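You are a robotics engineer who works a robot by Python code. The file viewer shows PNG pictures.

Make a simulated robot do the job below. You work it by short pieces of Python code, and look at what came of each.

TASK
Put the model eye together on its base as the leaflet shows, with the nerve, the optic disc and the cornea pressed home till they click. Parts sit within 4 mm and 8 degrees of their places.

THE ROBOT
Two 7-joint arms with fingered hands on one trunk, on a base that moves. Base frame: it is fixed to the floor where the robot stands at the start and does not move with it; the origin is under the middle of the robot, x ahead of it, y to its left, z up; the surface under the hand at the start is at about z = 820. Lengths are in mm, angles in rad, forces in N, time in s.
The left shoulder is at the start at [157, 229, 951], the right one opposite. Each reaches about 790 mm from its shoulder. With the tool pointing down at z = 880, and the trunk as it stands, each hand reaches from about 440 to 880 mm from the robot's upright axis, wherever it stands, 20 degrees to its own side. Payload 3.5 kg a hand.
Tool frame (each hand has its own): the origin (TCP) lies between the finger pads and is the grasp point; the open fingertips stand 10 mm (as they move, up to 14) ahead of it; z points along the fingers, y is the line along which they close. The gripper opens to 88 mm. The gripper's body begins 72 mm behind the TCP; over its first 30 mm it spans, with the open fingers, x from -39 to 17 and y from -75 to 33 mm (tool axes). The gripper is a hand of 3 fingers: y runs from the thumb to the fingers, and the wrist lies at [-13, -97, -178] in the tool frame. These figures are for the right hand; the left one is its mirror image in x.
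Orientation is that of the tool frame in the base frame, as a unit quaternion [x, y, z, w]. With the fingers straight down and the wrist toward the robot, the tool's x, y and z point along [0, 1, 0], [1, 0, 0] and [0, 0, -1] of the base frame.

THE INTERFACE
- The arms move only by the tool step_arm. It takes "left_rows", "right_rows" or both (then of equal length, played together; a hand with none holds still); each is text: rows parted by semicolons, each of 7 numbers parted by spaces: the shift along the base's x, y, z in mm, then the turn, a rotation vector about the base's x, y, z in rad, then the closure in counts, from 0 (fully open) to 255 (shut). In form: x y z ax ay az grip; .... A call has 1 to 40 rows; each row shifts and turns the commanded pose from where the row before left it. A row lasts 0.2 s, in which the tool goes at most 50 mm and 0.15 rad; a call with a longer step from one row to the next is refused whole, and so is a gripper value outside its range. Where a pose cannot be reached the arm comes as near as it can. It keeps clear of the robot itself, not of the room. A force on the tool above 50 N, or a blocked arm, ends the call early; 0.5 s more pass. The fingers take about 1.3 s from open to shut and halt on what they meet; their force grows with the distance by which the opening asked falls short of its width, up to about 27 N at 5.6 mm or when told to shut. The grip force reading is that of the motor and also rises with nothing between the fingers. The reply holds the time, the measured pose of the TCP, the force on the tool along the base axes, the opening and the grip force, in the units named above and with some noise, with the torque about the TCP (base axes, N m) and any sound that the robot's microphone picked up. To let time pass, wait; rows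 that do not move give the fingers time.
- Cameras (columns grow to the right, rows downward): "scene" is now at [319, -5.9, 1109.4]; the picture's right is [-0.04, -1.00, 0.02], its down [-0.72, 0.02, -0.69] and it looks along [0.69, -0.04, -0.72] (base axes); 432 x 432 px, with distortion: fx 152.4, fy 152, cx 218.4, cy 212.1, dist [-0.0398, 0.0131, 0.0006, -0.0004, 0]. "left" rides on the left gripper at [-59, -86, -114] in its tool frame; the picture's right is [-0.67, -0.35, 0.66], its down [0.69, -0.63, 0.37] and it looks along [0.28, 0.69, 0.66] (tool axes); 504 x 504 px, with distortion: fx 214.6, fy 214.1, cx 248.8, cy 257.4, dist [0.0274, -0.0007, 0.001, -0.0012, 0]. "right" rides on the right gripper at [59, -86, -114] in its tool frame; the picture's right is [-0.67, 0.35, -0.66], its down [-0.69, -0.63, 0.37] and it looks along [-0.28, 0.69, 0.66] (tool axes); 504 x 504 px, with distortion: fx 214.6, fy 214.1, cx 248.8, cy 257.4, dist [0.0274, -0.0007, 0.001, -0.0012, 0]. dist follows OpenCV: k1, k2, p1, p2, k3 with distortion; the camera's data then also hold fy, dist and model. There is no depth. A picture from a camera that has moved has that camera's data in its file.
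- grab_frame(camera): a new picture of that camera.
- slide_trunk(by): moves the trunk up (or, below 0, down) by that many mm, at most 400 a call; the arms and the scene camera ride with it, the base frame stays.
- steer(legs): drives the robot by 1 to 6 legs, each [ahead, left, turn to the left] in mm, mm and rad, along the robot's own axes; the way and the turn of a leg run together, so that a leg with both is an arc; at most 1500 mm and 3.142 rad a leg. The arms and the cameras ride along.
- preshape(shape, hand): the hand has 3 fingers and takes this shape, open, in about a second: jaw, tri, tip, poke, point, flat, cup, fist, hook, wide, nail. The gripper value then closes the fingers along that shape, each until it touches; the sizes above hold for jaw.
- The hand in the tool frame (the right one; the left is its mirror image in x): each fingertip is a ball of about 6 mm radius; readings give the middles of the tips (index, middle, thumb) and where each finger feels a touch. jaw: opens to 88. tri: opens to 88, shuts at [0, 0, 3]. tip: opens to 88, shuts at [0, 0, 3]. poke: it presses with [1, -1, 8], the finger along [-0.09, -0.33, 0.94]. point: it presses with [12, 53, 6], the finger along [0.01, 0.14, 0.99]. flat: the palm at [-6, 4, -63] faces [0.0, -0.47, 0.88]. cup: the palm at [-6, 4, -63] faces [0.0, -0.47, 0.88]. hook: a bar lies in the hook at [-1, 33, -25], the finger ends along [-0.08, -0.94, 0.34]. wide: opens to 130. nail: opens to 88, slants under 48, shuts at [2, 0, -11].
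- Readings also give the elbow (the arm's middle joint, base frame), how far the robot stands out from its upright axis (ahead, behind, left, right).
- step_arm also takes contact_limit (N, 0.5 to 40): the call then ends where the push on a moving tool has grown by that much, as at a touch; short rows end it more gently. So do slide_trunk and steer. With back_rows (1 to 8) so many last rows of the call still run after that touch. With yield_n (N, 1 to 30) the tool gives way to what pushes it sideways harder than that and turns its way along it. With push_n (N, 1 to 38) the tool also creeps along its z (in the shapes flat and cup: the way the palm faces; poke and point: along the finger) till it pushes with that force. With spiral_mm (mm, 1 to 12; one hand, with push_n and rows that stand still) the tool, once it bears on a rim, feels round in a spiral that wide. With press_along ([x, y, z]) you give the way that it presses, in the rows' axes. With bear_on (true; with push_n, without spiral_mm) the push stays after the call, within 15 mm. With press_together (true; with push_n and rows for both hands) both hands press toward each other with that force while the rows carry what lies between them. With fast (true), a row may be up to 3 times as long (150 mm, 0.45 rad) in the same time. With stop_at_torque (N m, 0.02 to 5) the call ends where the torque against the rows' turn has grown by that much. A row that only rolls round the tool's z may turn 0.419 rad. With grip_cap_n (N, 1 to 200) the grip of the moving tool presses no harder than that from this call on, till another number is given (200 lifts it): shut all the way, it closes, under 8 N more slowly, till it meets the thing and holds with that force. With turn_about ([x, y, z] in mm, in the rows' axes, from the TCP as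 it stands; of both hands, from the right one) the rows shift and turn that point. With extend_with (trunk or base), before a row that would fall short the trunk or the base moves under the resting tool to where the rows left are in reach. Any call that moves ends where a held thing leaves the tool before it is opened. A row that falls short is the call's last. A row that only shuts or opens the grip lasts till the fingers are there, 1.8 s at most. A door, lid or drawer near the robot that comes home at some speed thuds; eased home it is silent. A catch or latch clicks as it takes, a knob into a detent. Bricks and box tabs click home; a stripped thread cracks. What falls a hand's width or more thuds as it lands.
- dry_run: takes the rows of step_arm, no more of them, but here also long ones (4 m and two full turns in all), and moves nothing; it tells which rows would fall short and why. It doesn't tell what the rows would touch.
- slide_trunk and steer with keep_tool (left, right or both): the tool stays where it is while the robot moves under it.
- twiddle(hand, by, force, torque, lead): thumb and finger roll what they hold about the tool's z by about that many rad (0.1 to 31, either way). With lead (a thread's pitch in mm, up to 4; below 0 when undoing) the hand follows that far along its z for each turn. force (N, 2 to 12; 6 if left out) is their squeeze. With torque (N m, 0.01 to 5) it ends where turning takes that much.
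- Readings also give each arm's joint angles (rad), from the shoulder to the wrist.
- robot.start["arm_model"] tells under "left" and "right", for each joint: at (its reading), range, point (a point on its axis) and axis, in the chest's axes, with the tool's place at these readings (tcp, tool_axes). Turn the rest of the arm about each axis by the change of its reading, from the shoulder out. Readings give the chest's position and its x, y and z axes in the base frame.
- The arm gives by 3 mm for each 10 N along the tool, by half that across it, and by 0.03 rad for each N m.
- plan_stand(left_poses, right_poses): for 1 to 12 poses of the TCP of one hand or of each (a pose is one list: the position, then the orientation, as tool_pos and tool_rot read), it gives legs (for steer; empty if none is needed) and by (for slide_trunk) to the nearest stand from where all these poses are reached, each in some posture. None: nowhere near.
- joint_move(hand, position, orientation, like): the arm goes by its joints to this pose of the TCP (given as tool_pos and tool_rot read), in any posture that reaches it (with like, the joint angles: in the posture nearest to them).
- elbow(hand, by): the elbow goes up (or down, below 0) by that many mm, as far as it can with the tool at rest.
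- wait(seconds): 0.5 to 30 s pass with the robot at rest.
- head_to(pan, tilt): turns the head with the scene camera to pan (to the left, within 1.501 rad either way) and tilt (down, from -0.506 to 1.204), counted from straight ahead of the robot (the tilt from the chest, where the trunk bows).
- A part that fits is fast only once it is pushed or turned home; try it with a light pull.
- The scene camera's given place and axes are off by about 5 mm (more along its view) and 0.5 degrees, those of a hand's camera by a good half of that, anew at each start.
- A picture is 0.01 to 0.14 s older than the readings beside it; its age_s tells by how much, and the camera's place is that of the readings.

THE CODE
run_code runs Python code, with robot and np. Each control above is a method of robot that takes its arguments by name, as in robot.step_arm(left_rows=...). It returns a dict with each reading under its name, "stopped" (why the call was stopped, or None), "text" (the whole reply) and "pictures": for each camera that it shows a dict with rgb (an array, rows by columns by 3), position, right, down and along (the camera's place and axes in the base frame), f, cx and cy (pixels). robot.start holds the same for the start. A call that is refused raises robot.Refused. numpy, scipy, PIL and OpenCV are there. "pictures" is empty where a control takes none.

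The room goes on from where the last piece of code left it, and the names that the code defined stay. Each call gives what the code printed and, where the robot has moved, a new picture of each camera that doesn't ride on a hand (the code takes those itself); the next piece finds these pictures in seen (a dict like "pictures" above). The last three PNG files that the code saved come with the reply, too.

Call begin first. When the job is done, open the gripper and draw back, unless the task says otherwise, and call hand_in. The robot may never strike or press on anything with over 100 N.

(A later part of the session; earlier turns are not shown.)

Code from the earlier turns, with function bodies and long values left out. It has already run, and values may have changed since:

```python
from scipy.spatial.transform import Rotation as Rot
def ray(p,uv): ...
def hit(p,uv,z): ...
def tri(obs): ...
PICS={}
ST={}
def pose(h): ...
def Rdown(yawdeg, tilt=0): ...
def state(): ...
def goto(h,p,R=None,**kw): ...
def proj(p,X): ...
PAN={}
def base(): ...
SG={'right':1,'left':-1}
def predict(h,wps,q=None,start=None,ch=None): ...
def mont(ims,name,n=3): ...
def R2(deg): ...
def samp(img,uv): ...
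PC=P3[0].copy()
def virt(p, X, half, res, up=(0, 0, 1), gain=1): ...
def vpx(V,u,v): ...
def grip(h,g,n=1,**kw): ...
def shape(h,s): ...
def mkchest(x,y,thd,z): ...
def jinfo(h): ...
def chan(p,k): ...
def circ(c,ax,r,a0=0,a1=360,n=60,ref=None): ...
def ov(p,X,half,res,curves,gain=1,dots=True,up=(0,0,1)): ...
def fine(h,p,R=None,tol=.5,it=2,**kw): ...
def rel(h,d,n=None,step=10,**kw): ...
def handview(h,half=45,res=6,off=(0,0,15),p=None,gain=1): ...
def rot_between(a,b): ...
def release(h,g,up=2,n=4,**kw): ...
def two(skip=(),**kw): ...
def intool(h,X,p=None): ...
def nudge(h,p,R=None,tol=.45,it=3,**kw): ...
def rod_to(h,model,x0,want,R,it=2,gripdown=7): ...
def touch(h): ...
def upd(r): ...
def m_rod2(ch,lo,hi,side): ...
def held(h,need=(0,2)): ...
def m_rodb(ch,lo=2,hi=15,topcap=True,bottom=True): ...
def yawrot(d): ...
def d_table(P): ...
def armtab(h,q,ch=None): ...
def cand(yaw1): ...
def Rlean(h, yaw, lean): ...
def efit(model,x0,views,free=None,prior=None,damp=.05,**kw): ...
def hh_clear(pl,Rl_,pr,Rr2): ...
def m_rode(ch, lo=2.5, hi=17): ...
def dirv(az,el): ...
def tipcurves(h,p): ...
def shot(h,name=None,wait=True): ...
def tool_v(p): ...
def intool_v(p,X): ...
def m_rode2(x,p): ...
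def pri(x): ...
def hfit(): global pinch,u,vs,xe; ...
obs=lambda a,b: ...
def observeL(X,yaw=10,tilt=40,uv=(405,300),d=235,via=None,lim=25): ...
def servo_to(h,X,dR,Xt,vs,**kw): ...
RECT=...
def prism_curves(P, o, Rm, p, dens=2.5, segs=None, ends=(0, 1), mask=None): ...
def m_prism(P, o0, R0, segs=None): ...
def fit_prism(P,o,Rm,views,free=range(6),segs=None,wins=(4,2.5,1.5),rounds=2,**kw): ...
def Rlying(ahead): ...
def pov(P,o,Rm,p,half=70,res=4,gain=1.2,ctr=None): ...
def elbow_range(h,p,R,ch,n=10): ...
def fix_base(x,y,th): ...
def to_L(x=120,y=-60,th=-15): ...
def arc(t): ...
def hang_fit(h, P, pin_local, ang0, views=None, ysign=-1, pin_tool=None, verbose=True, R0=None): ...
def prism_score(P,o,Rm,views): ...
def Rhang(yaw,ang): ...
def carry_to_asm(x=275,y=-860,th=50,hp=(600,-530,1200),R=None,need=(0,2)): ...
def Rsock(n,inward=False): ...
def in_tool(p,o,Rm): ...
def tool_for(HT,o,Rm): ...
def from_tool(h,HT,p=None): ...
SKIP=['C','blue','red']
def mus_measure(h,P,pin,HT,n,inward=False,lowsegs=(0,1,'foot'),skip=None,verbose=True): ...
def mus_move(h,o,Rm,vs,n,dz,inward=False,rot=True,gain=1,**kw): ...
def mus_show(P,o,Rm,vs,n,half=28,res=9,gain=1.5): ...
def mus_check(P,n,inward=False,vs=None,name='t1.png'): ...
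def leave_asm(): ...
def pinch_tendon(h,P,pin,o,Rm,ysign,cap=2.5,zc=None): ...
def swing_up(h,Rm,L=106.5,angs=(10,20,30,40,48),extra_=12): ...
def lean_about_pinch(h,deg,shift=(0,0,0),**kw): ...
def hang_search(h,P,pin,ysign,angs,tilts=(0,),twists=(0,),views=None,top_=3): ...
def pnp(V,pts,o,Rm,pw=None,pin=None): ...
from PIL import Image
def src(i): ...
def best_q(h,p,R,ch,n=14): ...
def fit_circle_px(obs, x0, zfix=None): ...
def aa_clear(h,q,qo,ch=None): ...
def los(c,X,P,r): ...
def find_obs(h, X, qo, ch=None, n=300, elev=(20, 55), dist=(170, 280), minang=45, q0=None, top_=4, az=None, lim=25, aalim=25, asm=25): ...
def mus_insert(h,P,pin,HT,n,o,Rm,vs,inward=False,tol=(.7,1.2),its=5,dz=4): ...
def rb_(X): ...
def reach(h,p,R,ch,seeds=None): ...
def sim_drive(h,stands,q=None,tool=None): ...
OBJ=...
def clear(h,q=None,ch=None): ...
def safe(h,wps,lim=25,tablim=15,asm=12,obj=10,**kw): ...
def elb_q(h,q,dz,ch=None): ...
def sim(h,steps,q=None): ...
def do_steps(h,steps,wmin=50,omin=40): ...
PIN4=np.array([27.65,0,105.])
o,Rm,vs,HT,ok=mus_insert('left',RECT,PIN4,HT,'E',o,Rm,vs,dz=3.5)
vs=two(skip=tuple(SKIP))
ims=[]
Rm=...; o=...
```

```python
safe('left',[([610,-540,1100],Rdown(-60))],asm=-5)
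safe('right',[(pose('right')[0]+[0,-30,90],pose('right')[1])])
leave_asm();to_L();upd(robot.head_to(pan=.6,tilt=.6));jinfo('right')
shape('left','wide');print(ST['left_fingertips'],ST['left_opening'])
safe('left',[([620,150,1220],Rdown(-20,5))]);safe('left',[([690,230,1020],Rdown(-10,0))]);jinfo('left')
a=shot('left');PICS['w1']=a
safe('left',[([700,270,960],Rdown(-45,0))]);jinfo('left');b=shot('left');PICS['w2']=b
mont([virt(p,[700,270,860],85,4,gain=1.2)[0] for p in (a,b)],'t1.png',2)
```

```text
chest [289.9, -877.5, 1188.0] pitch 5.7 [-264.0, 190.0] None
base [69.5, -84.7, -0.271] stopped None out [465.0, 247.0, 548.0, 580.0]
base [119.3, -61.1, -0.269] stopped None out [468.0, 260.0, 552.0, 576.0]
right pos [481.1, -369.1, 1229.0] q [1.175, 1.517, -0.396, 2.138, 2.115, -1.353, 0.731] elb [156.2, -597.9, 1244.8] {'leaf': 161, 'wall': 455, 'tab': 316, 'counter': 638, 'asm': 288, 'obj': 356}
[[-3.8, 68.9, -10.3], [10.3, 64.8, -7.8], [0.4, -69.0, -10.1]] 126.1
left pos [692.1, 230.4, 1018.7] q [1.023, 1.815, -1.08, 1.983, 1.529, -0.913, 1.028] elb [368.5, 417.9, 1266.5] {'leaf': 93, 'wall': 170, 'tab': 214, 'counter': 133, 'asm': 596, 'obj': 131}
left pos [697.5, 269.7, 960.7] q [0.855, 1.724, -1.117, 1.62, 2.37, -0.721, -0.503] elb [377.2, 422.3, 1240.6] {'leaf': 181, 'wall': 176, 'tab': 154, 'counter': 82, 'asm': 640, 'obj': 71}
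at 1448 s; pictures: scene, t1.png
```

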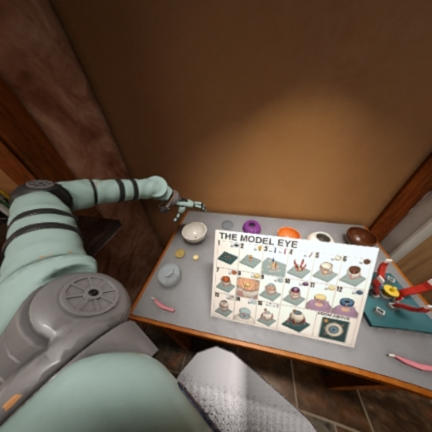

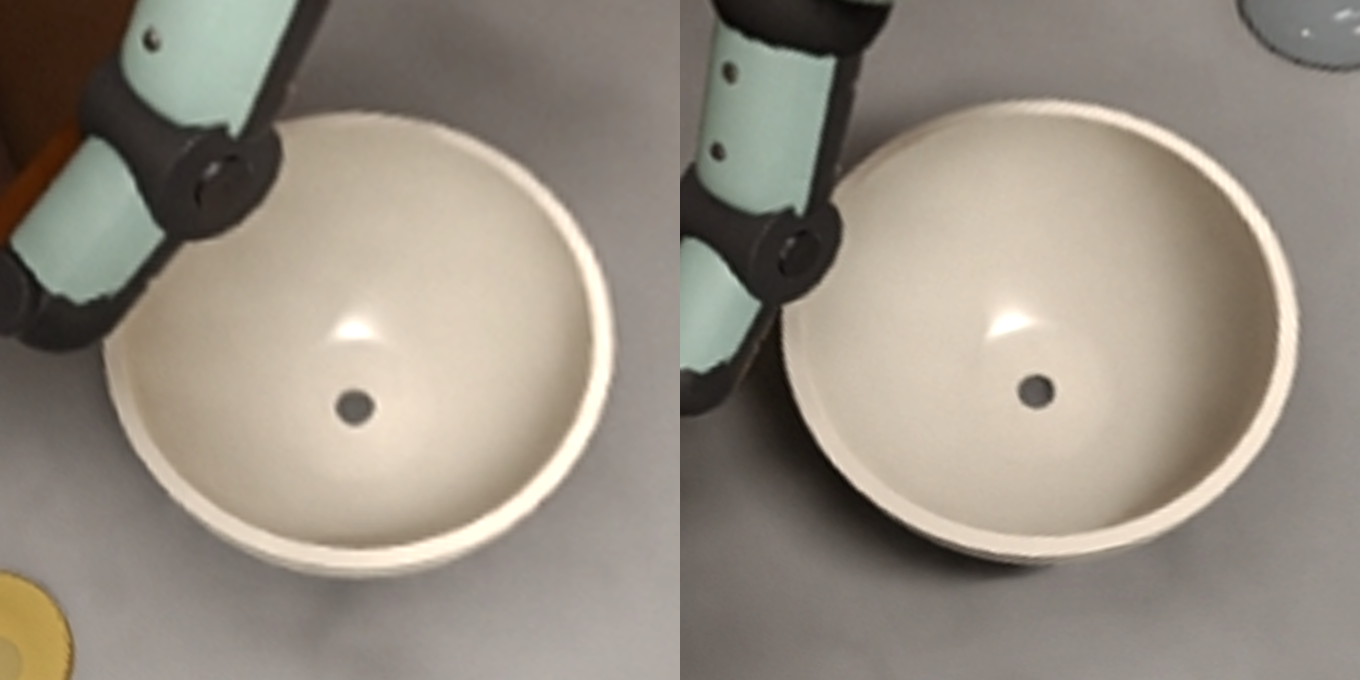

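```python
def own_mask(p,pts,h=None,grow=3):
    # True where pts are not hidden by either hand (sphere model of the fingers, rough)
    return np.ones(len(pts),bool)
def m_rings(rings):
    # x: cx,cy,cz,tiltx,tilty(deg), then one (r,dz) per ring; rings: list of (chan,sign,a0,a1)
    def m(x,p):
        ax=axis_of(x[3],x[4]);out=[]
        v=p['position']-x[:3];ref=v-ax*(v@ax)
        for i,(k,sg,*arcs) in enumerate(rings):
            for a0,a1 in (arcs or [(0,357)]): out.append((circ(x[:3]+ax*x[6+2*i],ax,x[5+2*i],a0,a1,max(8,int(abs(a1-a0)/4)),ref),k,sg))
        return out
    return m
def axis_of(tx,ty): v=np.array([np.tan(np.radians(tx)),np.tan(np.radians(ty)),1.]);return v/np.linalg.norm(v)
def show_m(m,x,views,X,half,res,name='t1.png',gain=1.2): mont([ov(p,X,half,res,[c[0] for c in m(x,p)],gain=gain) for p in views],name,len(views))
Va=virt(a,[700,270,860],85,4)[1];Vb=virt(b,[700,270,860],85,4)[1]
H,e=tri([vpx(Va,354,408),vpx(Vb,356,391)]);print(H,e,hit(*vpx(Va,354,408),823),hit(*vpx(Vb,356,391),823))
r_,_=fit_circle_px([(Va,[(360,111),(613,340),(365,567),(530,170),(545,505),(170,490)]),(Vb,[(360,99),(619,320),(365,556),(102,320),(540,165),(555,485)])],[700,270,876,60]);print(r_,_)
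mw=m_rings([('lum',1,(60,300)),('lum',0,(-60,60)),('lum',-1)])
x=efit(mw,np.r_[r_[:3],0,0,r_[3],0,r_[3]-4.5,0,5,-53],[a,b],free=[0,1,2,5,7,9,10],wins=(4,2,1.5));xW=x
show_m(mw,x,[a,b],[700,270,860],85,4)
```

```text
[700.457 265.046 823.746] [array([-0.2, -0.2]), array([0.3, 0. ])] [700.363 265.136 823.   ] [701.129 265.04  823.   ]
[701.  264.7 876.4  60.5] 0.94
fit [700.67 265.07 876.76   0.     0.    60.12   0.    55.89   0.     5.15 -53.02] n 345 med 0.12 sd [0.1  0.05 0.28 0.11 0.08 0.04 0.26]
at 1448 s; pictures: t1.png
```

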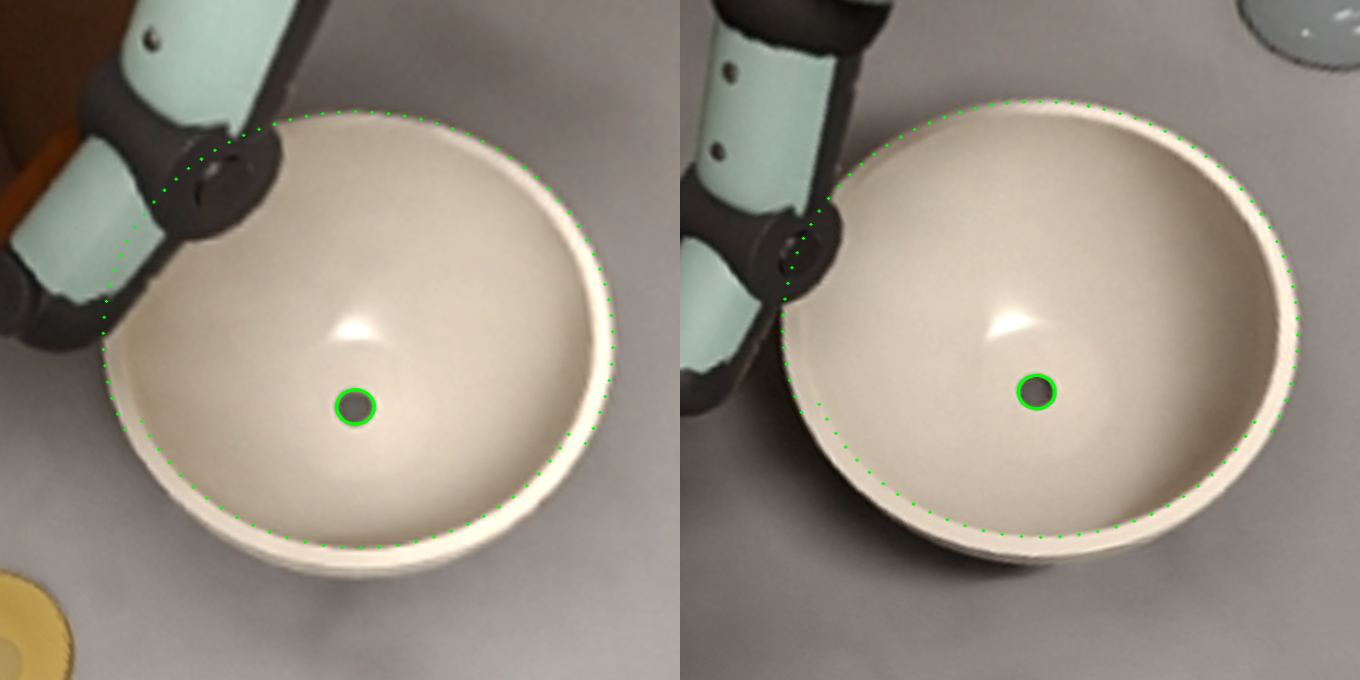

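```python
OSK={'white'}
Rp=Rdown(-30);off=np.array([1.8,-1.7,0]);C=xW[:3].copy()
safe('left',[(np.r_[C[:2],915]-Rp.apply(off),Rp)],step=12);fine('left',np.r_[C[:2],884]-Rp.apply(off),Rp,step=6,contact_limit=2.5);jinfo('left')
a=shot('left');x=efit(mw,xW,[a],free=[0,1],wins=(4,2,1.5));print(intool('left',x[:3]),ST['left_fingertips'])
pp,RR=tool_v(a);tips=[circ(pp+RR.apply(t),a['position']-pp-RR.apply(t),6,n=16) for t in ST['left_fingertips']]
Image.fromarray(ov(a,x[:3],100,4,[c[0] for c in mw(x,a)]+tips,gain=1.3)).save('t1.png')
```

```text
left pos [701.6, 260.7, 884.9] q [0.853, 1.623, -1.274, 1.662, 1.772, -0.421, 0.079] elb [395.9, 414.3, 1215.9] {'leaf': 161, 'wall': 164, 'tab': 79, 'counter': 45, 'asm': 637, 'obj': 98}
fit [700.86 265.   876.76   0.     0.    60.12   0.    55.89   0.     5.15 -53.02] n 156 med 0.06 sd [0.04 0.04]
[ 3.18  -2.67   8.046] [[-5.0, 69.7, -12.3], [9.2, 71.0, -11.2], [-0.2, -71.1, -12.9]]
at 1454 s; pictures: scene, t1.png
```

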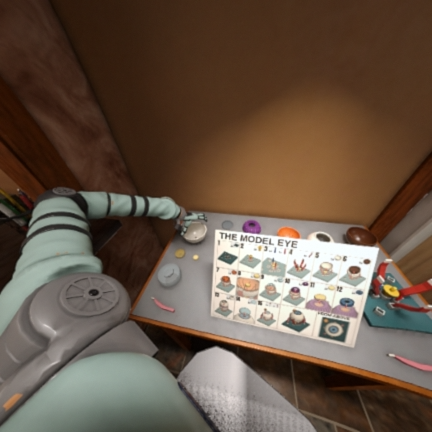

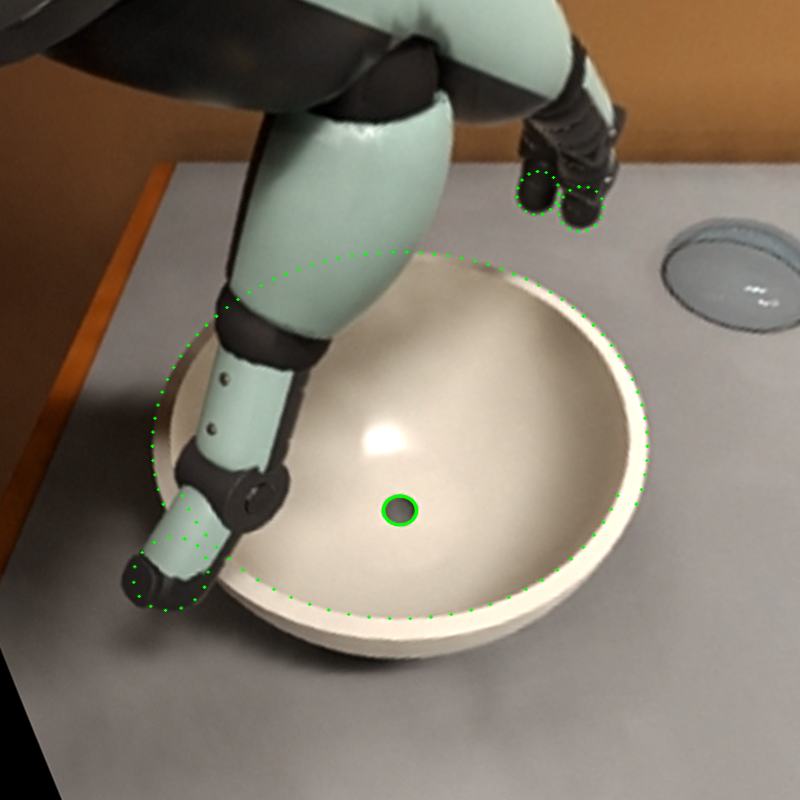

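```python
V=virt(a,x[:3],100,4)[1]
def on_tool_plane(p,uv,xt):
    pp,RR=tool_v(p);c=RR.inv().apply(p['position']-pp);d=RR.inv().apply(ray(p,uv));return (c+d*(xt-c[0])/d[0]).round(1)
print(on_tool_plane(*vpx(V,257,497),-8),on_tool_plane(*vpx(V,272,335),0))
C=x[:3].copy();off=np.array([1,0,0.])
nudge('left',np.r_[C[:2],880]-Rp.apply(off),Rp,it=2);print(intool('left',C))
r=goto('left',np.r_[C[:2],858]-Rp.apply(off),Rp,step=3,contact_limit=2);state();touch('left');print(intool('left',C))
grip('left',255,n=3,grip_cap_n=8);touch('left')
Image.fromarray(handview('left',100,4)).save('t1.png')
```

```text
[ -8.  -55.8 -25. ] [  0.  -40.1 -44.7]
[-0.953  0.156  2.337]
   open 129.9 gf 0.0 F [0.5, 0.2, 1.0] tips [[-4.2, 70.9, -12.2], [9.2, 71.0, -11.2], [-0.2, -71.1, -12.9]] touch [None, None, [-0.1, -60.4, -12.1]]
[  1.412  -0.217 -18.068]
   open 122.9 gf 4.2 F [0.2, -0.3, 1.9] tips [[-4.6, 69.8, -12.1], [8.9, 58.9, -1.1], [-0.2, -71.1, -12.9]] touch [None, [8.6, 53.7, -27.8], [-0.2, -61.7, -12.2]]
at 1461 s; pictures: scene, t1.png
```

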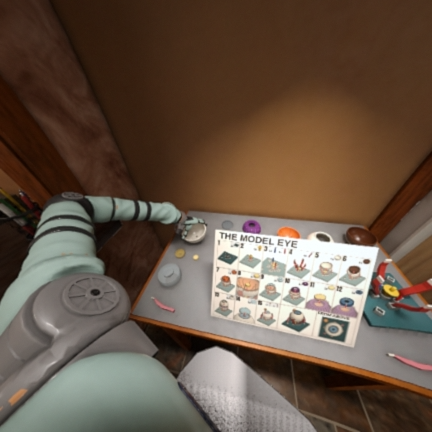

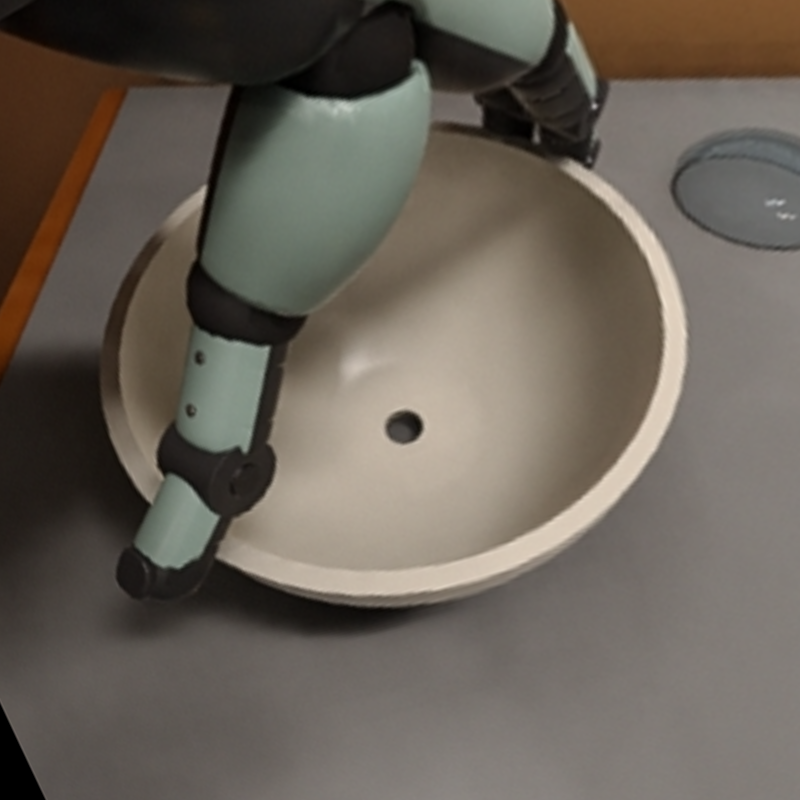

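```python
release('left',0,up=0,n=2);rel('left',[0,0,12],step=1.5);rel('left',[0,0,45],step=8);state();touch('left')
ims=[]
for g in (0,30,50,70,90):
    grip('left',g,n=4);print(g,ST['left_opening'],ST['left_fingertips']);ims.append(handview('left',85,2.2,off=(0,-15,-15)))
mont(ims,'t1.png',5)
a=shot('left');x=efit(mw,xW,[a],free=[0,1],wins=(6,3,1.5))
```

```text
open 129.9 gf 0.1 F [-0.1, -0.7, -0.3] tips [[-5.4, 71.0, -13.7], [8.7, 71.2, -11.5], [0.3, -70.5, -13.6]] touch None
0 129.9 [[-5.4, 71.0, -13.7], [8.7, 71.2, -11.5], [0.3, -70.5, -13.6]]
30 112.9 [[-4.9, 63.3, -5.9], [8.7, 63.4, -4.8], [-0.2, -62.7, -5.9]]
50 103.7 [[-5.1, 56.8, -3.3], [8.7, 58.1, -2.4], [-0.2, -57.5, -2.9]]
70 94.1 [[-4.4, 52.7, 0.2], [9.4, 52.6, 2.2], [-0.1, -54.1, -1.2]]
90 81.6 [[-5.2, 45.9, 2.7], [9.5, 48.5, 3.6], [0.7, -48.2, 2.2]]
fit [703.53 260.23 876.76   0.     0.    60.12   0.    55.89   0.     5.15 -53.02] n 76 med 0.39 sd [0.09 0.16]
at 1481 s; pictures: scene, t1.png
```

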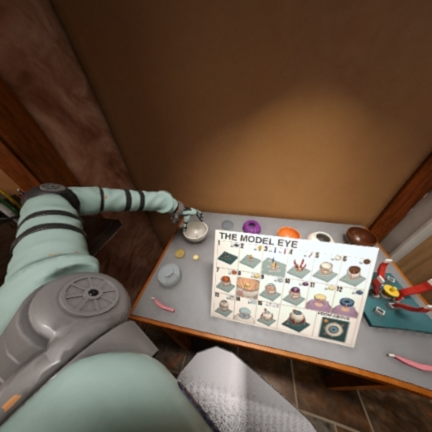

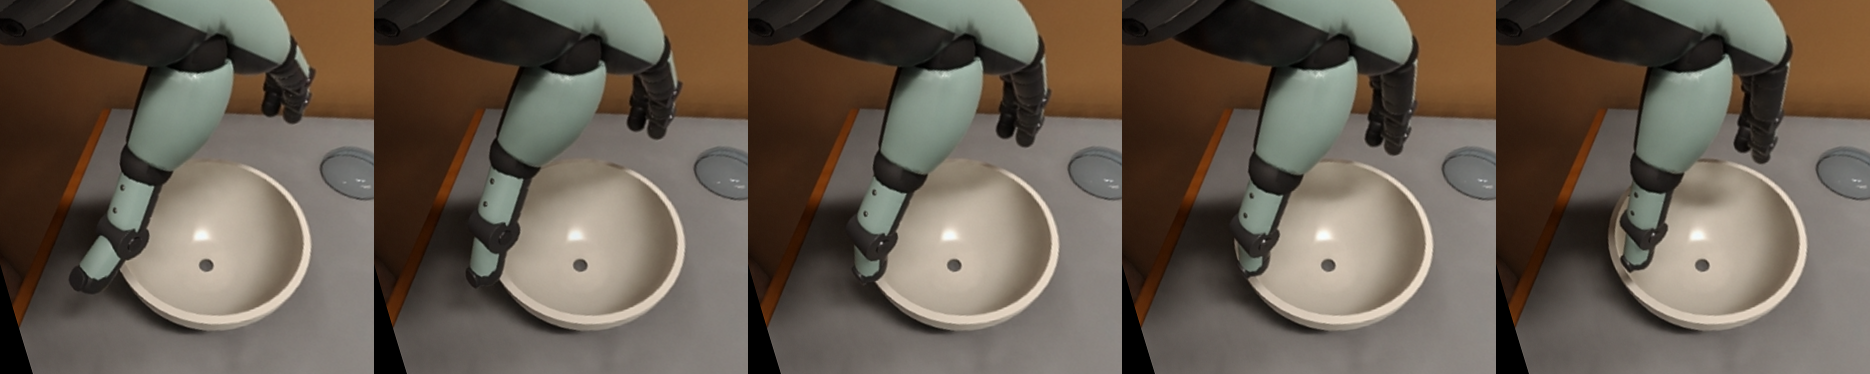

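```python
x=efit(mw,x,[a],free=[0,1],wins=(8,4,2));x=efit(mw,x,[a],free=[0,1],wins=(3,1.5));C=x[:3].copy()
grip('left',115,n=3);print(ST['left_fingertips'])
fine('left',np.r_[C[:2],895]-Rp.apply(off),Rp,step=6);a=shot('left');x=efit(mw,x,[a],free=[0,1],wins=(3,1.5));C=x[:3].copy();print(intool('left',C))
r=goto('left',np.r_[C[:2],C[2]-4]-Rp.apply(off),Rp,step=3,contact_limit=2);state();touch('left');print(intool('left',C))
for g in (100,90,80,70,60,50):
    grip('left',g,n=3,grip_cap_n=200);print(g,end='');touch('left')
Image.fromarray(handview('left',100,4)).save('t1.png')
```

```text
fit [707.82 260.69 876.76   0.     0.    60.12   0.    55.89   0.     5.15 -53.02] n 168 med 0.11 sd [0.05 0.05]
fit [707.82 260.69 876.76   0.     0.    60.12   0.    55.89   0.     5.15 -53.02] n 168 med 0.11 sd [0.05 0.05]
[[-4.2, 40.2, 5.5], [8.3, 39.3, 2.9], [0.8, -35.3, 4.3]]
fit [708.75 260.15 876.76   0.     0.    60.12   0.    55.89   0.     5.15 -53.02] n 159 med 0.09 sd [0.04 0.05]
[ 0.157  1.986 16.239]
   open 71.9 gf 0.0 F [-0.8, 0.3, -0.8] tips [[-5.0, 42.3, 3.3], [9.4, 40.9, 3.3], [-0.5, -42.1, 2.3]] touch None
[ 0.154 -0.039 -2.062]
100   open 78.9 gf 0.1 F [-0.2, 0.4, -0.5] tips [[-5.0, 46.1, 2.5], [8.9, 45.5, 2.8], [0.5, -46.4, 1.9]] touch None
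90   open 86.7 gf 17.5 F [-0.5, 0.1, 0.6] tips [[-5.0, 46.1, 2.5], [9.7, 47.6, 3.5], [-0.4, -47.8, 1.5]] touch [None, [10.2, 55.5, -0.7], [-2.7, -53.3, 6.9]]
80   open 81.2 gf 0.1 F [-0.6, 0.5, 2.1] tips [[-5.0, 48.5, 1.9], [10.6, 49.0, 3.1], [-0.3, -47.5, 1.8]] touch [[-8.2, 54.9, 4.8], [13.3, 55.0, 2.1], [-3.4, -53.0, 7.0]]
70   open 92.1 gf 4.6 F [-0.4, 0.3, 4.0] tips [[-4.2, 56.6, -2.3], [8.8, 46.8, 3.3], [-0.2, -49.6, 0.5]] touch [[-4.7, 56.4, 2.7], [13.3, 52.7, 3.2], [-3.2, -56.9, 0.1]]
60   open 104.4 gf 0.1 F [-0.3, 0.0, -0.3] tips [[-4.5, 55.3, -0.9], [9.2, 59.4, -0.9], [-0.4, -59.7, -4.1]] touch None
50   open 105.4 gf 0.0 F [0.6, -0.3, -1.0] tips [[-5.0, 57.0, -3.5], [9.2, 59.4, -0.9], [0.2, -59.5, -3.6]] touch None
at 1500 s; pictures: scene, t1.png
```

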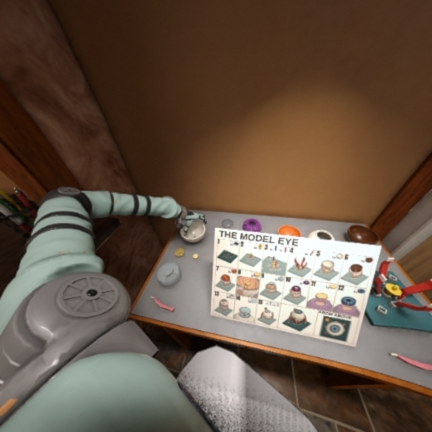

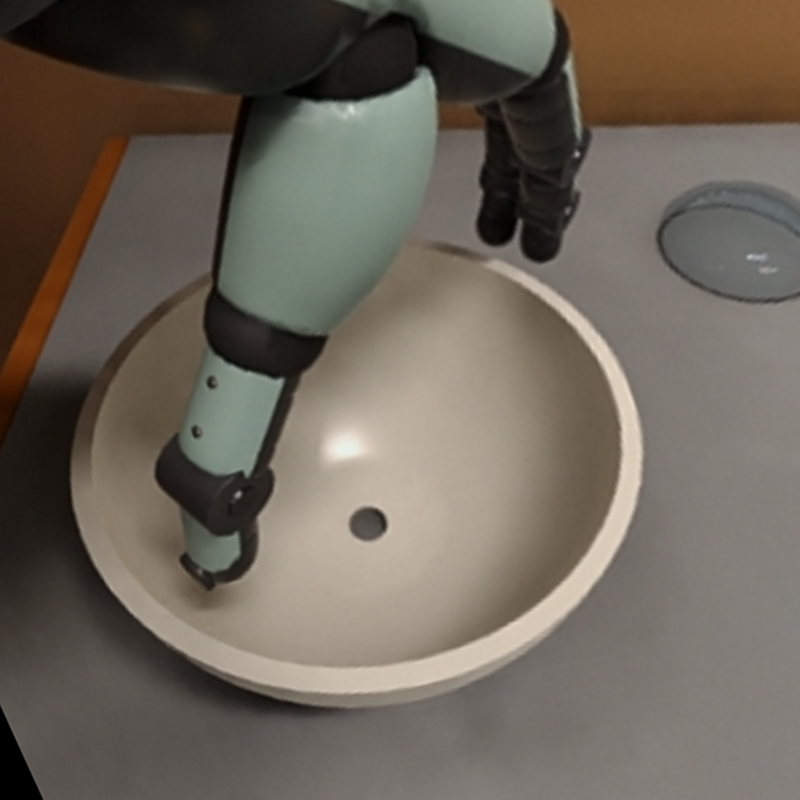

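```python
rel('left',[0,0,50],step=6,contact_limit=3);shape('left','jaw');grip('left',175,n=3);print(ST['left_fingertips'])
a=shot('left')
def coarse(m,x,views,rng_=24,st=3,chans=None):
    best=(-1e9,None)
    for dx in np.arange(-rng_,rng_+.1,st):
        for dy in np.arange(-rng_,rng_+.1,st):
            xx=x.copy();xx[:2]+=[dx,dy];s=[]
            for p in views:
                for pts,k,sg in m(xx,p):
                    uv=proj(p,pts);t=np.gradient(uv,axis=0);t/=np.linalg.norm(t,axis=1)[:,None]+1e-9;n=np.c_[t[:,1],-t[:,0]]*2
                    g=np.nan_to_num(samp(chan(p,k),uv+n)-samp(chan(p,k),uv-n));s+=list(np.clip(g*sg if sg else np.abs(g)*.5,-20,40))
            if np.mean(s)>best[0]: best=(np.mean(s),xx)
    return best[1]
x=coarse(mw,x,[a]);x=efit(mw,x,[a],free=[0,1],wins=(4,2,1.5));show_m(mw,x,[a],x[:3],90,4)
```

```text
[[-5.0, 20.1, 3.2], [8.9, 18.5, 3.8], [-0.8, -19.6, 3.5]]
fit [695.21 267.32 876.76   0.     0.    60.12   0.    55.89   0.     5.15 -53.02] n 177 med 0.12 sd [0.04 0.06]
at 1505 s; pictures: scene, t1.png
```

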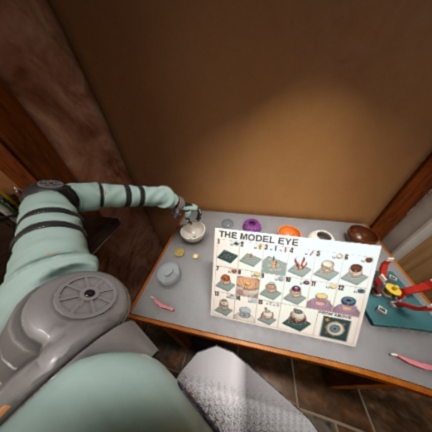

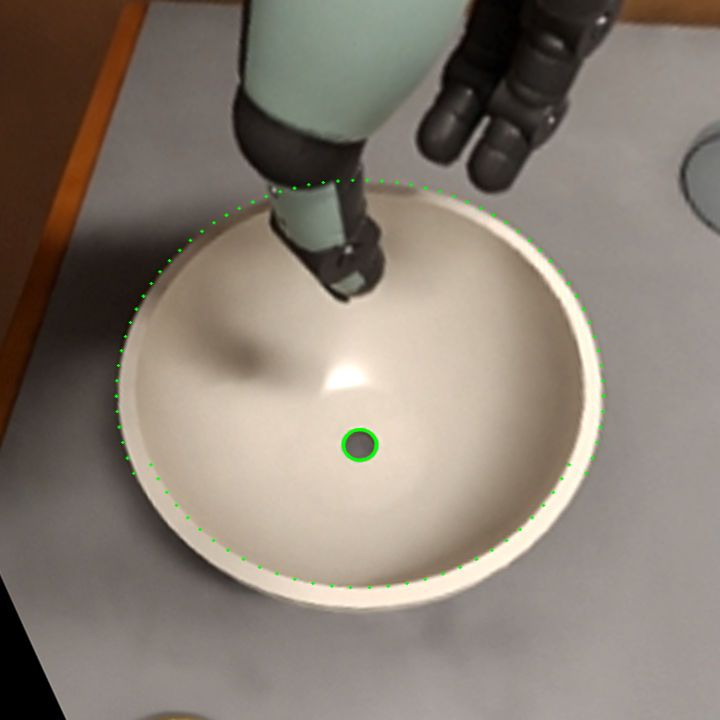

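```python
C=x[:3].copy()
def rim_pose(C,yaw,rmid,depth,tilt,h='left',side=1):
    R=Rdown(yaw,tilt);hd=np.r_[R2(yaw)@[1,0],0];W=np.array(C,float)+side*hd*np.sqrt(rmid**2-depth**2)-[0,0,depth]
    return W-R.apply([-1*SG[h],-.5,3]),R
pg,Rp=rim_pose(C,-30,58,12,-10)
print(predict('left',[(pg+[0,0,35],Rp),(pg,Rp)]))
safe('left',[(pg+[0,0,35],Rp)],step=10);fine('left',pg+[0,0,22],Rp);goto('left',pg,Rp,step=3,contact_limit=2.5);state();touch('left');jinfo('left')
grip('left',255,n=4,grip_cap_n=15);touch('left')
a=shot('left');x1=efit(mw,x,[a],free=[0,1,2,3,4],wins=(6,3,1.5))
rel('left',[0,0,14],step=2);state();touch('left');upd(robot.wait(seconds=1.5));print(ST['left_mean force'])
a=shot('left');x2=x1.copy();x2[2]+=10;x2=efit(mw,x2,[a],free=[0,1,2,3,4],wins=(12,8,4,2));show_m(mw,x2,[a],x2[:3],90,4)
```

```text
({'leaf': 155, 'wall': 120, 'tab': 54, 'counter': 53, 'asm': 602, 'obj': 45, 'err': 0.0}, array([ 1.02 ,  1.387, -1.288,  1.382,  1.882, -0.791,  0.141]))
   open 27.1 gf 0.0 F [-0.7, 0.2, 0.0] tips [[-5.0, 20.1, 3.2], [8.9, 18.5, 3.8], [-0.8, -19.6, 3.5]] touch None
left pos [743.6, 238.0, 867.2] q [1.016, 1.403, -1.293, 1.395, 1.888, -0.78, 0.129] elb [446.3, 376.1, 1178.4] {'leaf': 168, 'wall': 122, 'tab': 55, 'counter': 52, 'asm': 606, 'obj': 50}
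   open 0.1 gf 14.9 F [0.5, -0.1, 0.5] tips [[-5.2, 5.1, 3.5], [9.7, 5.0, 4.2], [0.4, -5.3, 2.5]] touch [[-6.1, 2.1, 2.9], [9.9, 1.0, 3.8], [0.2, -1.1, 3.0]]
fit [696.31 265.72 876.9    0.83  -0.27  60.12   0.    55.89   0.     5.15 -53.02] n 166 med 0.13 sd [0.04 0.06 0.1  0.09 0.1 ]
   open 0.1 gf 15.0 F [0.0, 0.3, -0.5] tips [[-5.2, 5.1, 3.5], [9.9, 4.8, 3.6], [0.4, -5.3, 2.5]] touch [[-6.4, 2.6, 3.3], [9.4, 0.7, 3.4], [0.1, -1.4, 2.8]]
[0.26, -0.01, -0.78]
fit [695.35 267.2  883.78   0.28  -1.03  60.12   0.    55.89   0.     5.15 -53.02] n 54 med 0.29 sd [0.13 0.09 0.31 0.5  0.37]
at 1518 s; pictures: scene, t1.png
```

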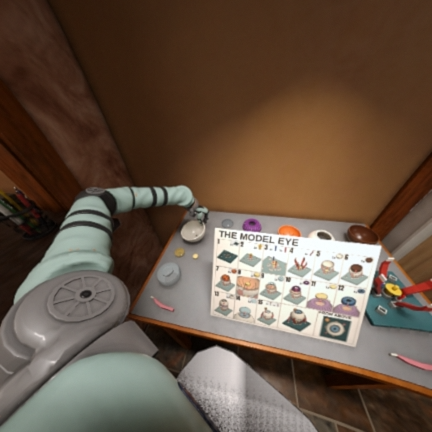

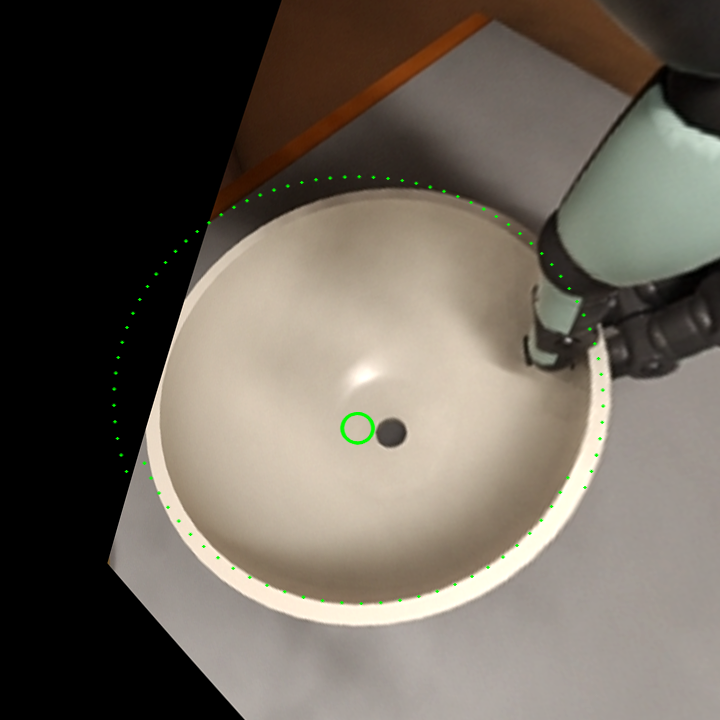

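```python
def mscore(m,xx,views):
    s=[]
    for p in views:
        for pts,k,sg in m(xx,p):
            uv=proj(p,pts);t=np.gradient(uv,axis=0);t/=np.linalg.norm(t,axis=1)[:,None]+1e-9;n=np.c_[t[:,1],-t[:,0]]*1.5
            g=np.nan_to_num(samp(chan(p,k),uv+n)-samp(chan(p,k),uv-n));s+=list(np.clip(g*sg if sg else np.abs(g)*.5,-20,40))
    return np.mean(s)
def set_pose(x,c,ax): xx=x.copy();xx[:3]=c;xx[3]=np.degrees(np.arctan2(ax[0],ax[2]));xx[4]=np.degrees(np.arctan2(ax[1],ax[2]));return xx
def ring_in_tool(p,x): pp,RR=tool_v(p);return RR.inv().apply(x[:3]-pp),RR.inv().apply(axis_of(x[3],x[4]))
def ring_from_tool(p,x,HR): pp,RR=tool_v(p) if isinstance(p,dict) else p;return set_pose(x,pp+RR.apply(HR[0]),RR.apply(HR[1]))
def swing_fit(m,x,HR,views,h,angs=range(-40,41,2),verbose=True,piv=(0,0,3)):
    pv=[p for p in views if p['cam']==h][0];piv=np.array(piv,float);C=[]
    for a_ in angs:
        Q=Rot.from_euler('x',a_,degrees=True);xx=ring_from_tool(pv,x,(piv+Q.apply(HR[0]-piv),Q.apply(HR[1])));C.append((mscore(m,xx,views),a_,xx))
    sc,a_,xx=max(C,key=lambda c:c[0]);xx=efit(m,xx,views,free=[0,1,2,3,4],wins=(4,2.5,1.5),verbose=False)
    H2=ring_in_tool(pv,xx)
    if verbose: print('swing',a_,'score',round(mscore(m,xx,views),1),'x',xx[:5].round(1),'in tool',H2[0].round(1),'axis about x %.1f'%np.degrees(np.arctan2(H2[1][1],-H2[1][2])),'about y %.1f'%np.degrees(np.arctan2(H2[1][0],-H2[1][2])))
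    return xx,H2
HR0=(Rp.inv().apply(x1[:3]-pg),Rp.inv().apply([0,0,1.]));print(HR0)
x2,HR=swing_fit(mw,x1,HR0,[a],'left');show_m(mw,x2,[a],x2[:3],90,4)
```

```text
(array([  0.167, -56.765,   0.596]), array([ 0.   , -0.174, -0.985]))
swing -14 score 35.8 x [695.5 267.1 878.   -9.4   6.7] in tool [ -0.9 -54.5  13.6] axis about x -21.5 about y 1.3
at 1518 s; pictures: t1.png
```

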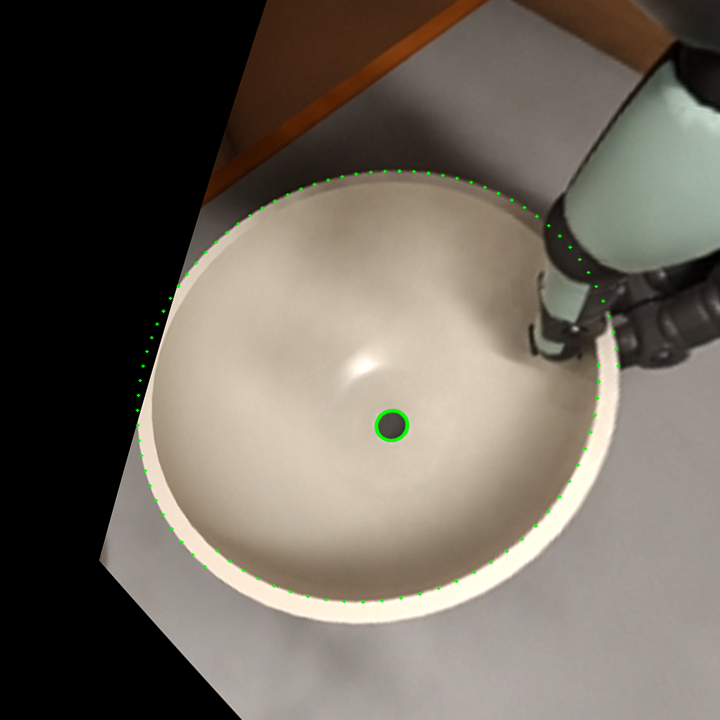

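```python
grip('left',255,n=3,grip_cap_n=200);touch('left')
for i in range(4):
    rel('left',[0,0,8],step=2);upd(robot.wait(seconds=.8));touch('left');print(ST['left_mean force'])
    a=shot('left');x2,HR=swing_fit(mw,x2,HR,[a],'left',angs=range(-16,17,2))
show_m(mw,x2,[a],x2[:3],90,4)
```

```text
open 0.1 gf 26.6 F [0.7, 1.0, -0.8] tips [[-4.0, 3.9, 3.0], [9.9, 2.9, 2.2], [0.4, -5.3, 2.5]] touch [[-5.3, 1.9, 2.6], [10.1, 0.5, 2.9], [-0.4, -2.3, 1.8]]
   open 0.1 gf 26.6 F [0.1, 0.8, -1.1] tips [[-4.7, 4.8, 2.9], [10.4, 4.3, 4.1], [0.4, -5.3, 2.5]] touch [[-5.4, 1.1, 2.9], [10.0, 0.0, 4.5], [0.1, -1.7, 1.9]]
[0.02, -0.11, -1.02]
swing 0 score 36.4 x [693.3 264.7 887.8 -10.2   4.8] in tool [ -4.6 -54.8  12.2] axis about x -21.3 about y -0.8
   open 0.1 gf 27.1 F [0.3, -0.2, -0.2] tips [[-4.7, 4.8, 2.9], [10.4, 4.3, 4.1], [0.4, -5.3, 2.5]] touch [[-5.5, 2.4, 2.9], [9.9, -0.4, 3.6], [1.0, -1.6, 1.8]]
[-0.18, 0.11, -0.82]
swing 2 score 35.7 x [693.6 265.2 894.3 -10.    5.2] in tool [ -2.3 -55.3  11.6] axis about x -21.4 about y -0.5
   open 0.1 gf 27.2 F [-0.5, -0.1, -1.0] tips [[-4.7, 4.8, 2.9], [10.4, 4.3, 4.1], [0.4, -5.3, 2.5]] touch [[-5.3, 1.8, 3.4], [9.1, 0.0, 4.7], [0.2, -1.2, 2.1]]
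[0.0, -0.11, -0.7]
swing 0 score 35.4 x [692.8 266.3 902.6  -9.9   5.2] in tool [ -2.4 -55.8  12.4] axis about x -21.3 about y -0.5
   open 0.1 gf 26.9 F [0.6, 0.7, -1.2] tips [[-4.1, 5.6, 2.6], [10.4, 4.3, 4.1], [1.0, -4.5, 2.8]] touch [[-4.5, 1.7, 2.8], [9.8, 1.5, 3.7], [1.4, -2.1, 1.4]]
[0.19, -0.25, -0.93]
swing 0 score 34.9 x [693.3 266.1 909.9  -9.5   5.7] in tool [ -0.8 -55.   12.6] axis about x -21.1 about y 0.2
at 1529 s; pictures: scene, t1.png
```

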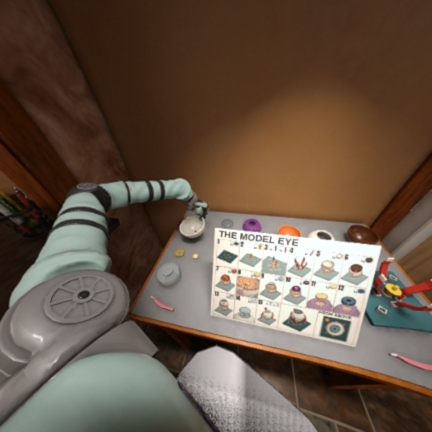

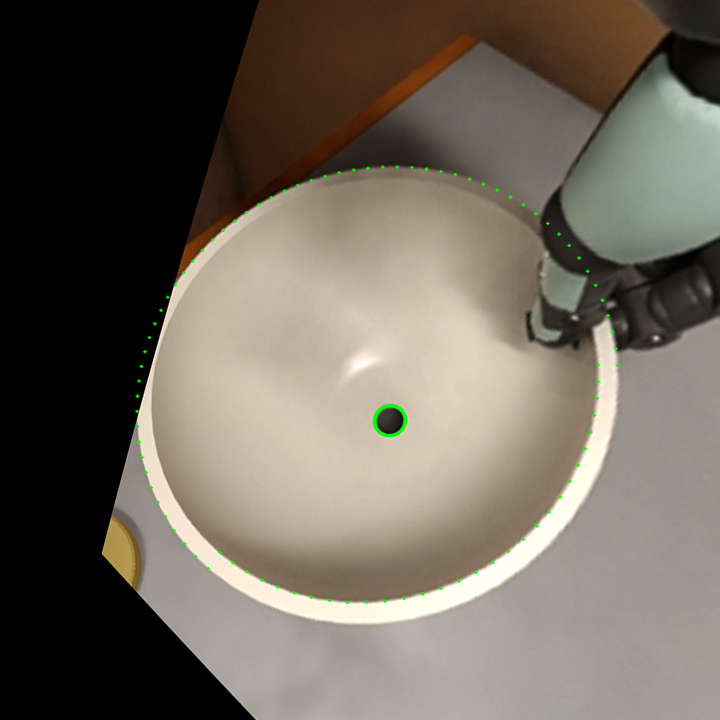

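```python
def ring_tool_for(HR,c,yaw):
    R0=Rdown(yaw,0);R=rot_between(R0.apply(HR[1]),np.array([0,0,1.]))*R0;return np.array(c,float)-R.apply(HR[0]),R
p_,R_=ring_tool_for(HR,[695,265,905],-30);safe('left',[(p_,R_)],step=5,astep=.04);upd(robot.wait(seconds=10));touch('left')
a=shot('left');x2,HR=swing_fit(mw,x2,HR,[a],'left',angs=range(-16,17,2));jinfo('left')
for st in [(277,-858,50),(290,-875,38),(250,-850,30)]:
  for yw in (-32,58):
    p_,R_=ring_tool_for(HR,np.r_[PC[:2],939],yw);ch=mkchest(*st,1185);print(st,yw,reach('left',p_,R_,ch),best_q('left',p_,R_,ch),best_q('left',p_+[0,0,100],R_,ch))
```

```text
open 0.1 gf 27.2 F [-0.5, 0.0, -0.1] tips [[-4.8, 4.8, 3.6], [6.9, 5.2, 4.4], [0.3, -5.4, 3.2]] touch [[-5.1, 1.8, 2.7], [6.1, 2.4, 4.0], [0.0, -0.9, 1.8]]
swing 2 score 36.2 x [697.7 267.3 906.8   2.    1.7] in tool [  0.8 -55.9  12.1] axis about x -20.2 about y 2.8
left pos [746.2, 238.2, 898.0] q [1.182, 1.347, -1.356, 1.279, 2.035, -1.122, 0.206] elb [467.6, 351.7, 1191.3] {'leaf': 159, 'wall': 116, 'tab': 79, 'counter': 88, 'asm': 597, 'obj': 60}
(277, -858, 50) -32 (119, 0.99) (0.62, 103) (0.48, 136)
(277, -858, 50) 58 (70, 1.0) (0.63, 70) (0.74, 78)
(290, -875, 38) -32 (119, 1.38) (0.95, 89) (0.89, 117)
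(290, -875, 38) 58 (70, 1.39) (1.1, 69) (0.79, 78)
(250, -850, 30) -32 (117, 1.39) (1.04, 76) (0.88, 112)
(250, -850, 30) 58 (70, 1.4) (0.49, 62) (0.11, 78)
at 1541 s; pictures: scene
```

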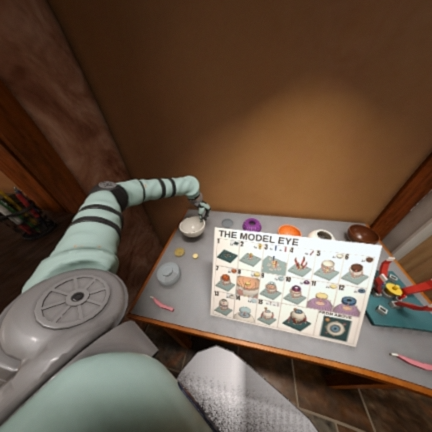

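```python
_,Rc=ring_tool_for(HR,[0,0,0],-30)
safe('left',[([740,225,1000],Rc),([720,180,1150],Rc),([690,110,1230],Rc)],step=20);held('left');jinfo('left')
a=shot('left');x2,HR=swing_fit(mw,x2,HR,[a],'left',angs=range(-10,11,2))
del OBJ['white'];OSK=set()
carry_to_asm(x=290,y=-875,th=38,hp=(660,-530,1180),R=Rc)
a=shot('left');x2,HR=swing_fit(mw,x2,HR,[a],'left',angs=range(-10,11,2));show_m(mw,x2,[a],x2[:3],90,4)
```

```text
open 0.1 gf 27.1 F [0.2, 0.8, -1.4] tips [[-4.5, 5.3, 2.8], [10.1, 4.5, 3.1], [-0.9, -4.6, 2.7]] touch [[-5.5, 3.3, 4.0], [8.5, -0.1, 5.0], [-0.4, -1.2, 1.8]]
left pos [688.7, 109.8, 1230.0] q [1.941, 1.354, -1.335, 1.447, 2.475, -2.005, 0.949] elb [466.5, 310.3, 1327.5] {'leaf': 187, 'wall': 190, 'tab': 327, 'counter': 216, 'asm': 559, 'obj': 317}
swing -4 score 28.7 x [ 640.6  138.2 1237.3   -0.4    5.8] in tool [  0.7 -55.   12.5] axis about x -23.4 about y 7.8
base [128.3, -702.5, -0.262] stopped None out [563.0, 248.0, 517.0, 578.0]
   open 0.1 gf 27.2 F [-0.4, -0.4, -1.3] tips [[-4.9, 4.4, 3.3], [10.1, 4.8, 4.5], [0.5, -3.9, 3.4]] touch [[-4.7, 3.0, 3.8], [9.9, 2.2, 4.0], [0.7, -0.8, 2.1]]
base [285.0, -880.2, 0.662] stopped None out [555.0, 261.0, 366.0, 579.0]
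   open 0.1 gf 26.8 F [0.1, -0.3, -1.2] tips [[-4.9, 4.4, 3.3], [12.6, 3.7, 4.6], [-0.5, -4.9, 2.4]] touch [[-4.3, 1.6, 2.9], [10.4, 0.3, 3.5], [0.3, -0.8, 1.7]]
left pos [661.1, -532.1, 1181.1] q [1.892, 0.731, -1.187, 1.33, 2.421, -1.848, 0.438] elb [367.5, -437.3, 1307.1] {'leaf': 200, 'wall': 244, 'tab': 327, 'counter': 822, 'asm': 202, 'obj': 313}
swing 6 score 31.5 x [ 608.9 -506.8 1188.8   -2.2   -3.3] in tool [ -4.2 -57.1  12.5] axis about x -20.3 about y -1.6
at 1569 s; pictures: scene, t1.png
```

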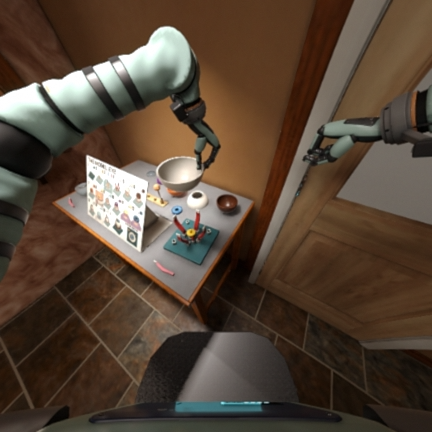

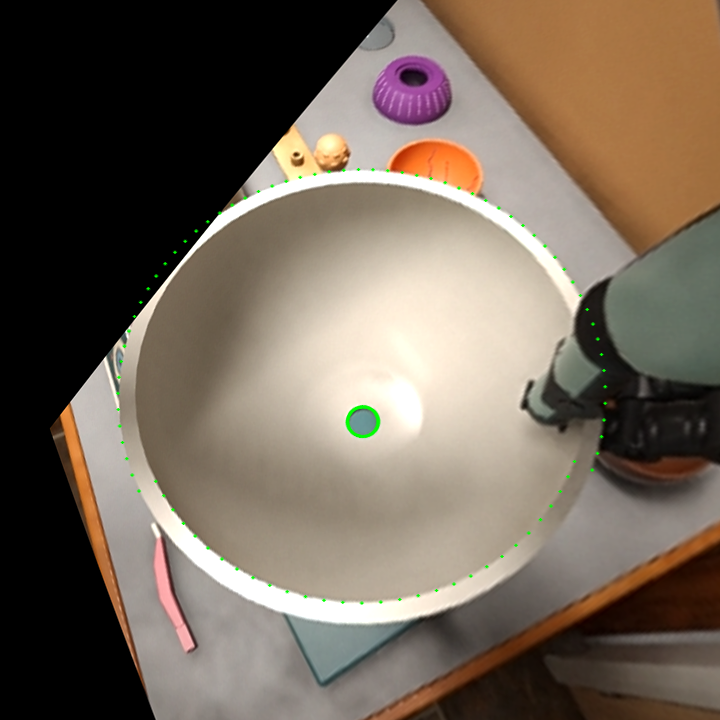

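```python
p_,R_=ring_tool_for(HR,np.r_[PC[:2],1060],-32);safe('left',[(p_,R_)],step=15);jinfo('left')
p1,R1=ring_tool_for(HR,np.r_[PC[:2],945],-32);w,qw=predict('left',[(p1,R1)]);print(w)
out=find_obs('right',np.r_[PC[:2],905],qw,n=250,top_=5,elev=(12,30),dist=(230,320),az=(-40,25))
```

```text
left pos [671.0, -505.1, 1049.6] q [1.621, 0.682, -1.185, 1.318, 2.206, -1.676, 0.257] elb [374.2, -418.9, 1223.7] {'leaf': 141, 'wall': 245, 'tab': 230, 'counter': 787, 'asm': 73, 'obj': 190}
{'leaf': 81, 'wall': 241, 'tab': 115, 'counter': 782, 'asm': -9, 'obj': 114, 'err': 0.0}
114 [ 816. -616.  969.] {'yaw': 111, 'tilt': 32, 'lean': -30, 'uv': array([126., 112.]), 'd': 317, 'el': 14, 'az': -65, 'ang': 63, 'aa': 72, 'leaf': 319, 'wall': 87, 'tab': 139, 'counter': 1044, 'asm': 128, 'obj': 128}
114 [ 831. -614.  957.] {'yaw': 102, 'tilt': 36, 'lean': -24, 'uv': array([92., 82.]), 'd': 309, 'el': 12, 'az': -63, 'ang': 65, 'aa': 89, 'leaf': 331, 'wall': 78, 'tab': 125, 'counter': 1049, 'asm': 143, 'obj': 113}
114 [ 818. -602.  971.] {'yaw': 108, 'tilt': 30, 'lean': -29, 'uv': array([116.,  93.]), 'd': 301, 'el': 16, 'az': -64, 'ang': 61, 'aa': 69, 'leaf': 310, 'wall': 92, 'tab': 144, 'counter': 1029, 'asm': 124, 'obj': 121}
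112 [ 825. -568.  959.] {'yaw': 99, 'tilt': 26, 'lean': -15, 'uv': array([77., 86.]), 'd': 277, 'el': 21, 'az': -58, 'ang': 57, 'aa': 65, 'leaf': 293, 'wall': 73, 'tab': 139, 'counter': 999, 'asm': 122, 'obj': 97}
110 [ 810. -607.  936.] {'yaw': 83, 'tilt': 21, 'lean': -1, 'uv': array([ 83., 103.]), 'd': 286, 'el': 22, 'az': -65, 'ang': 55, 'aa': 74, 'leaf': 307, 'wall': 87, 'tab': 122, 'counter': 1036, 'asm': 128, 'obj': 81}
at 1571 s; pictures: scene
```

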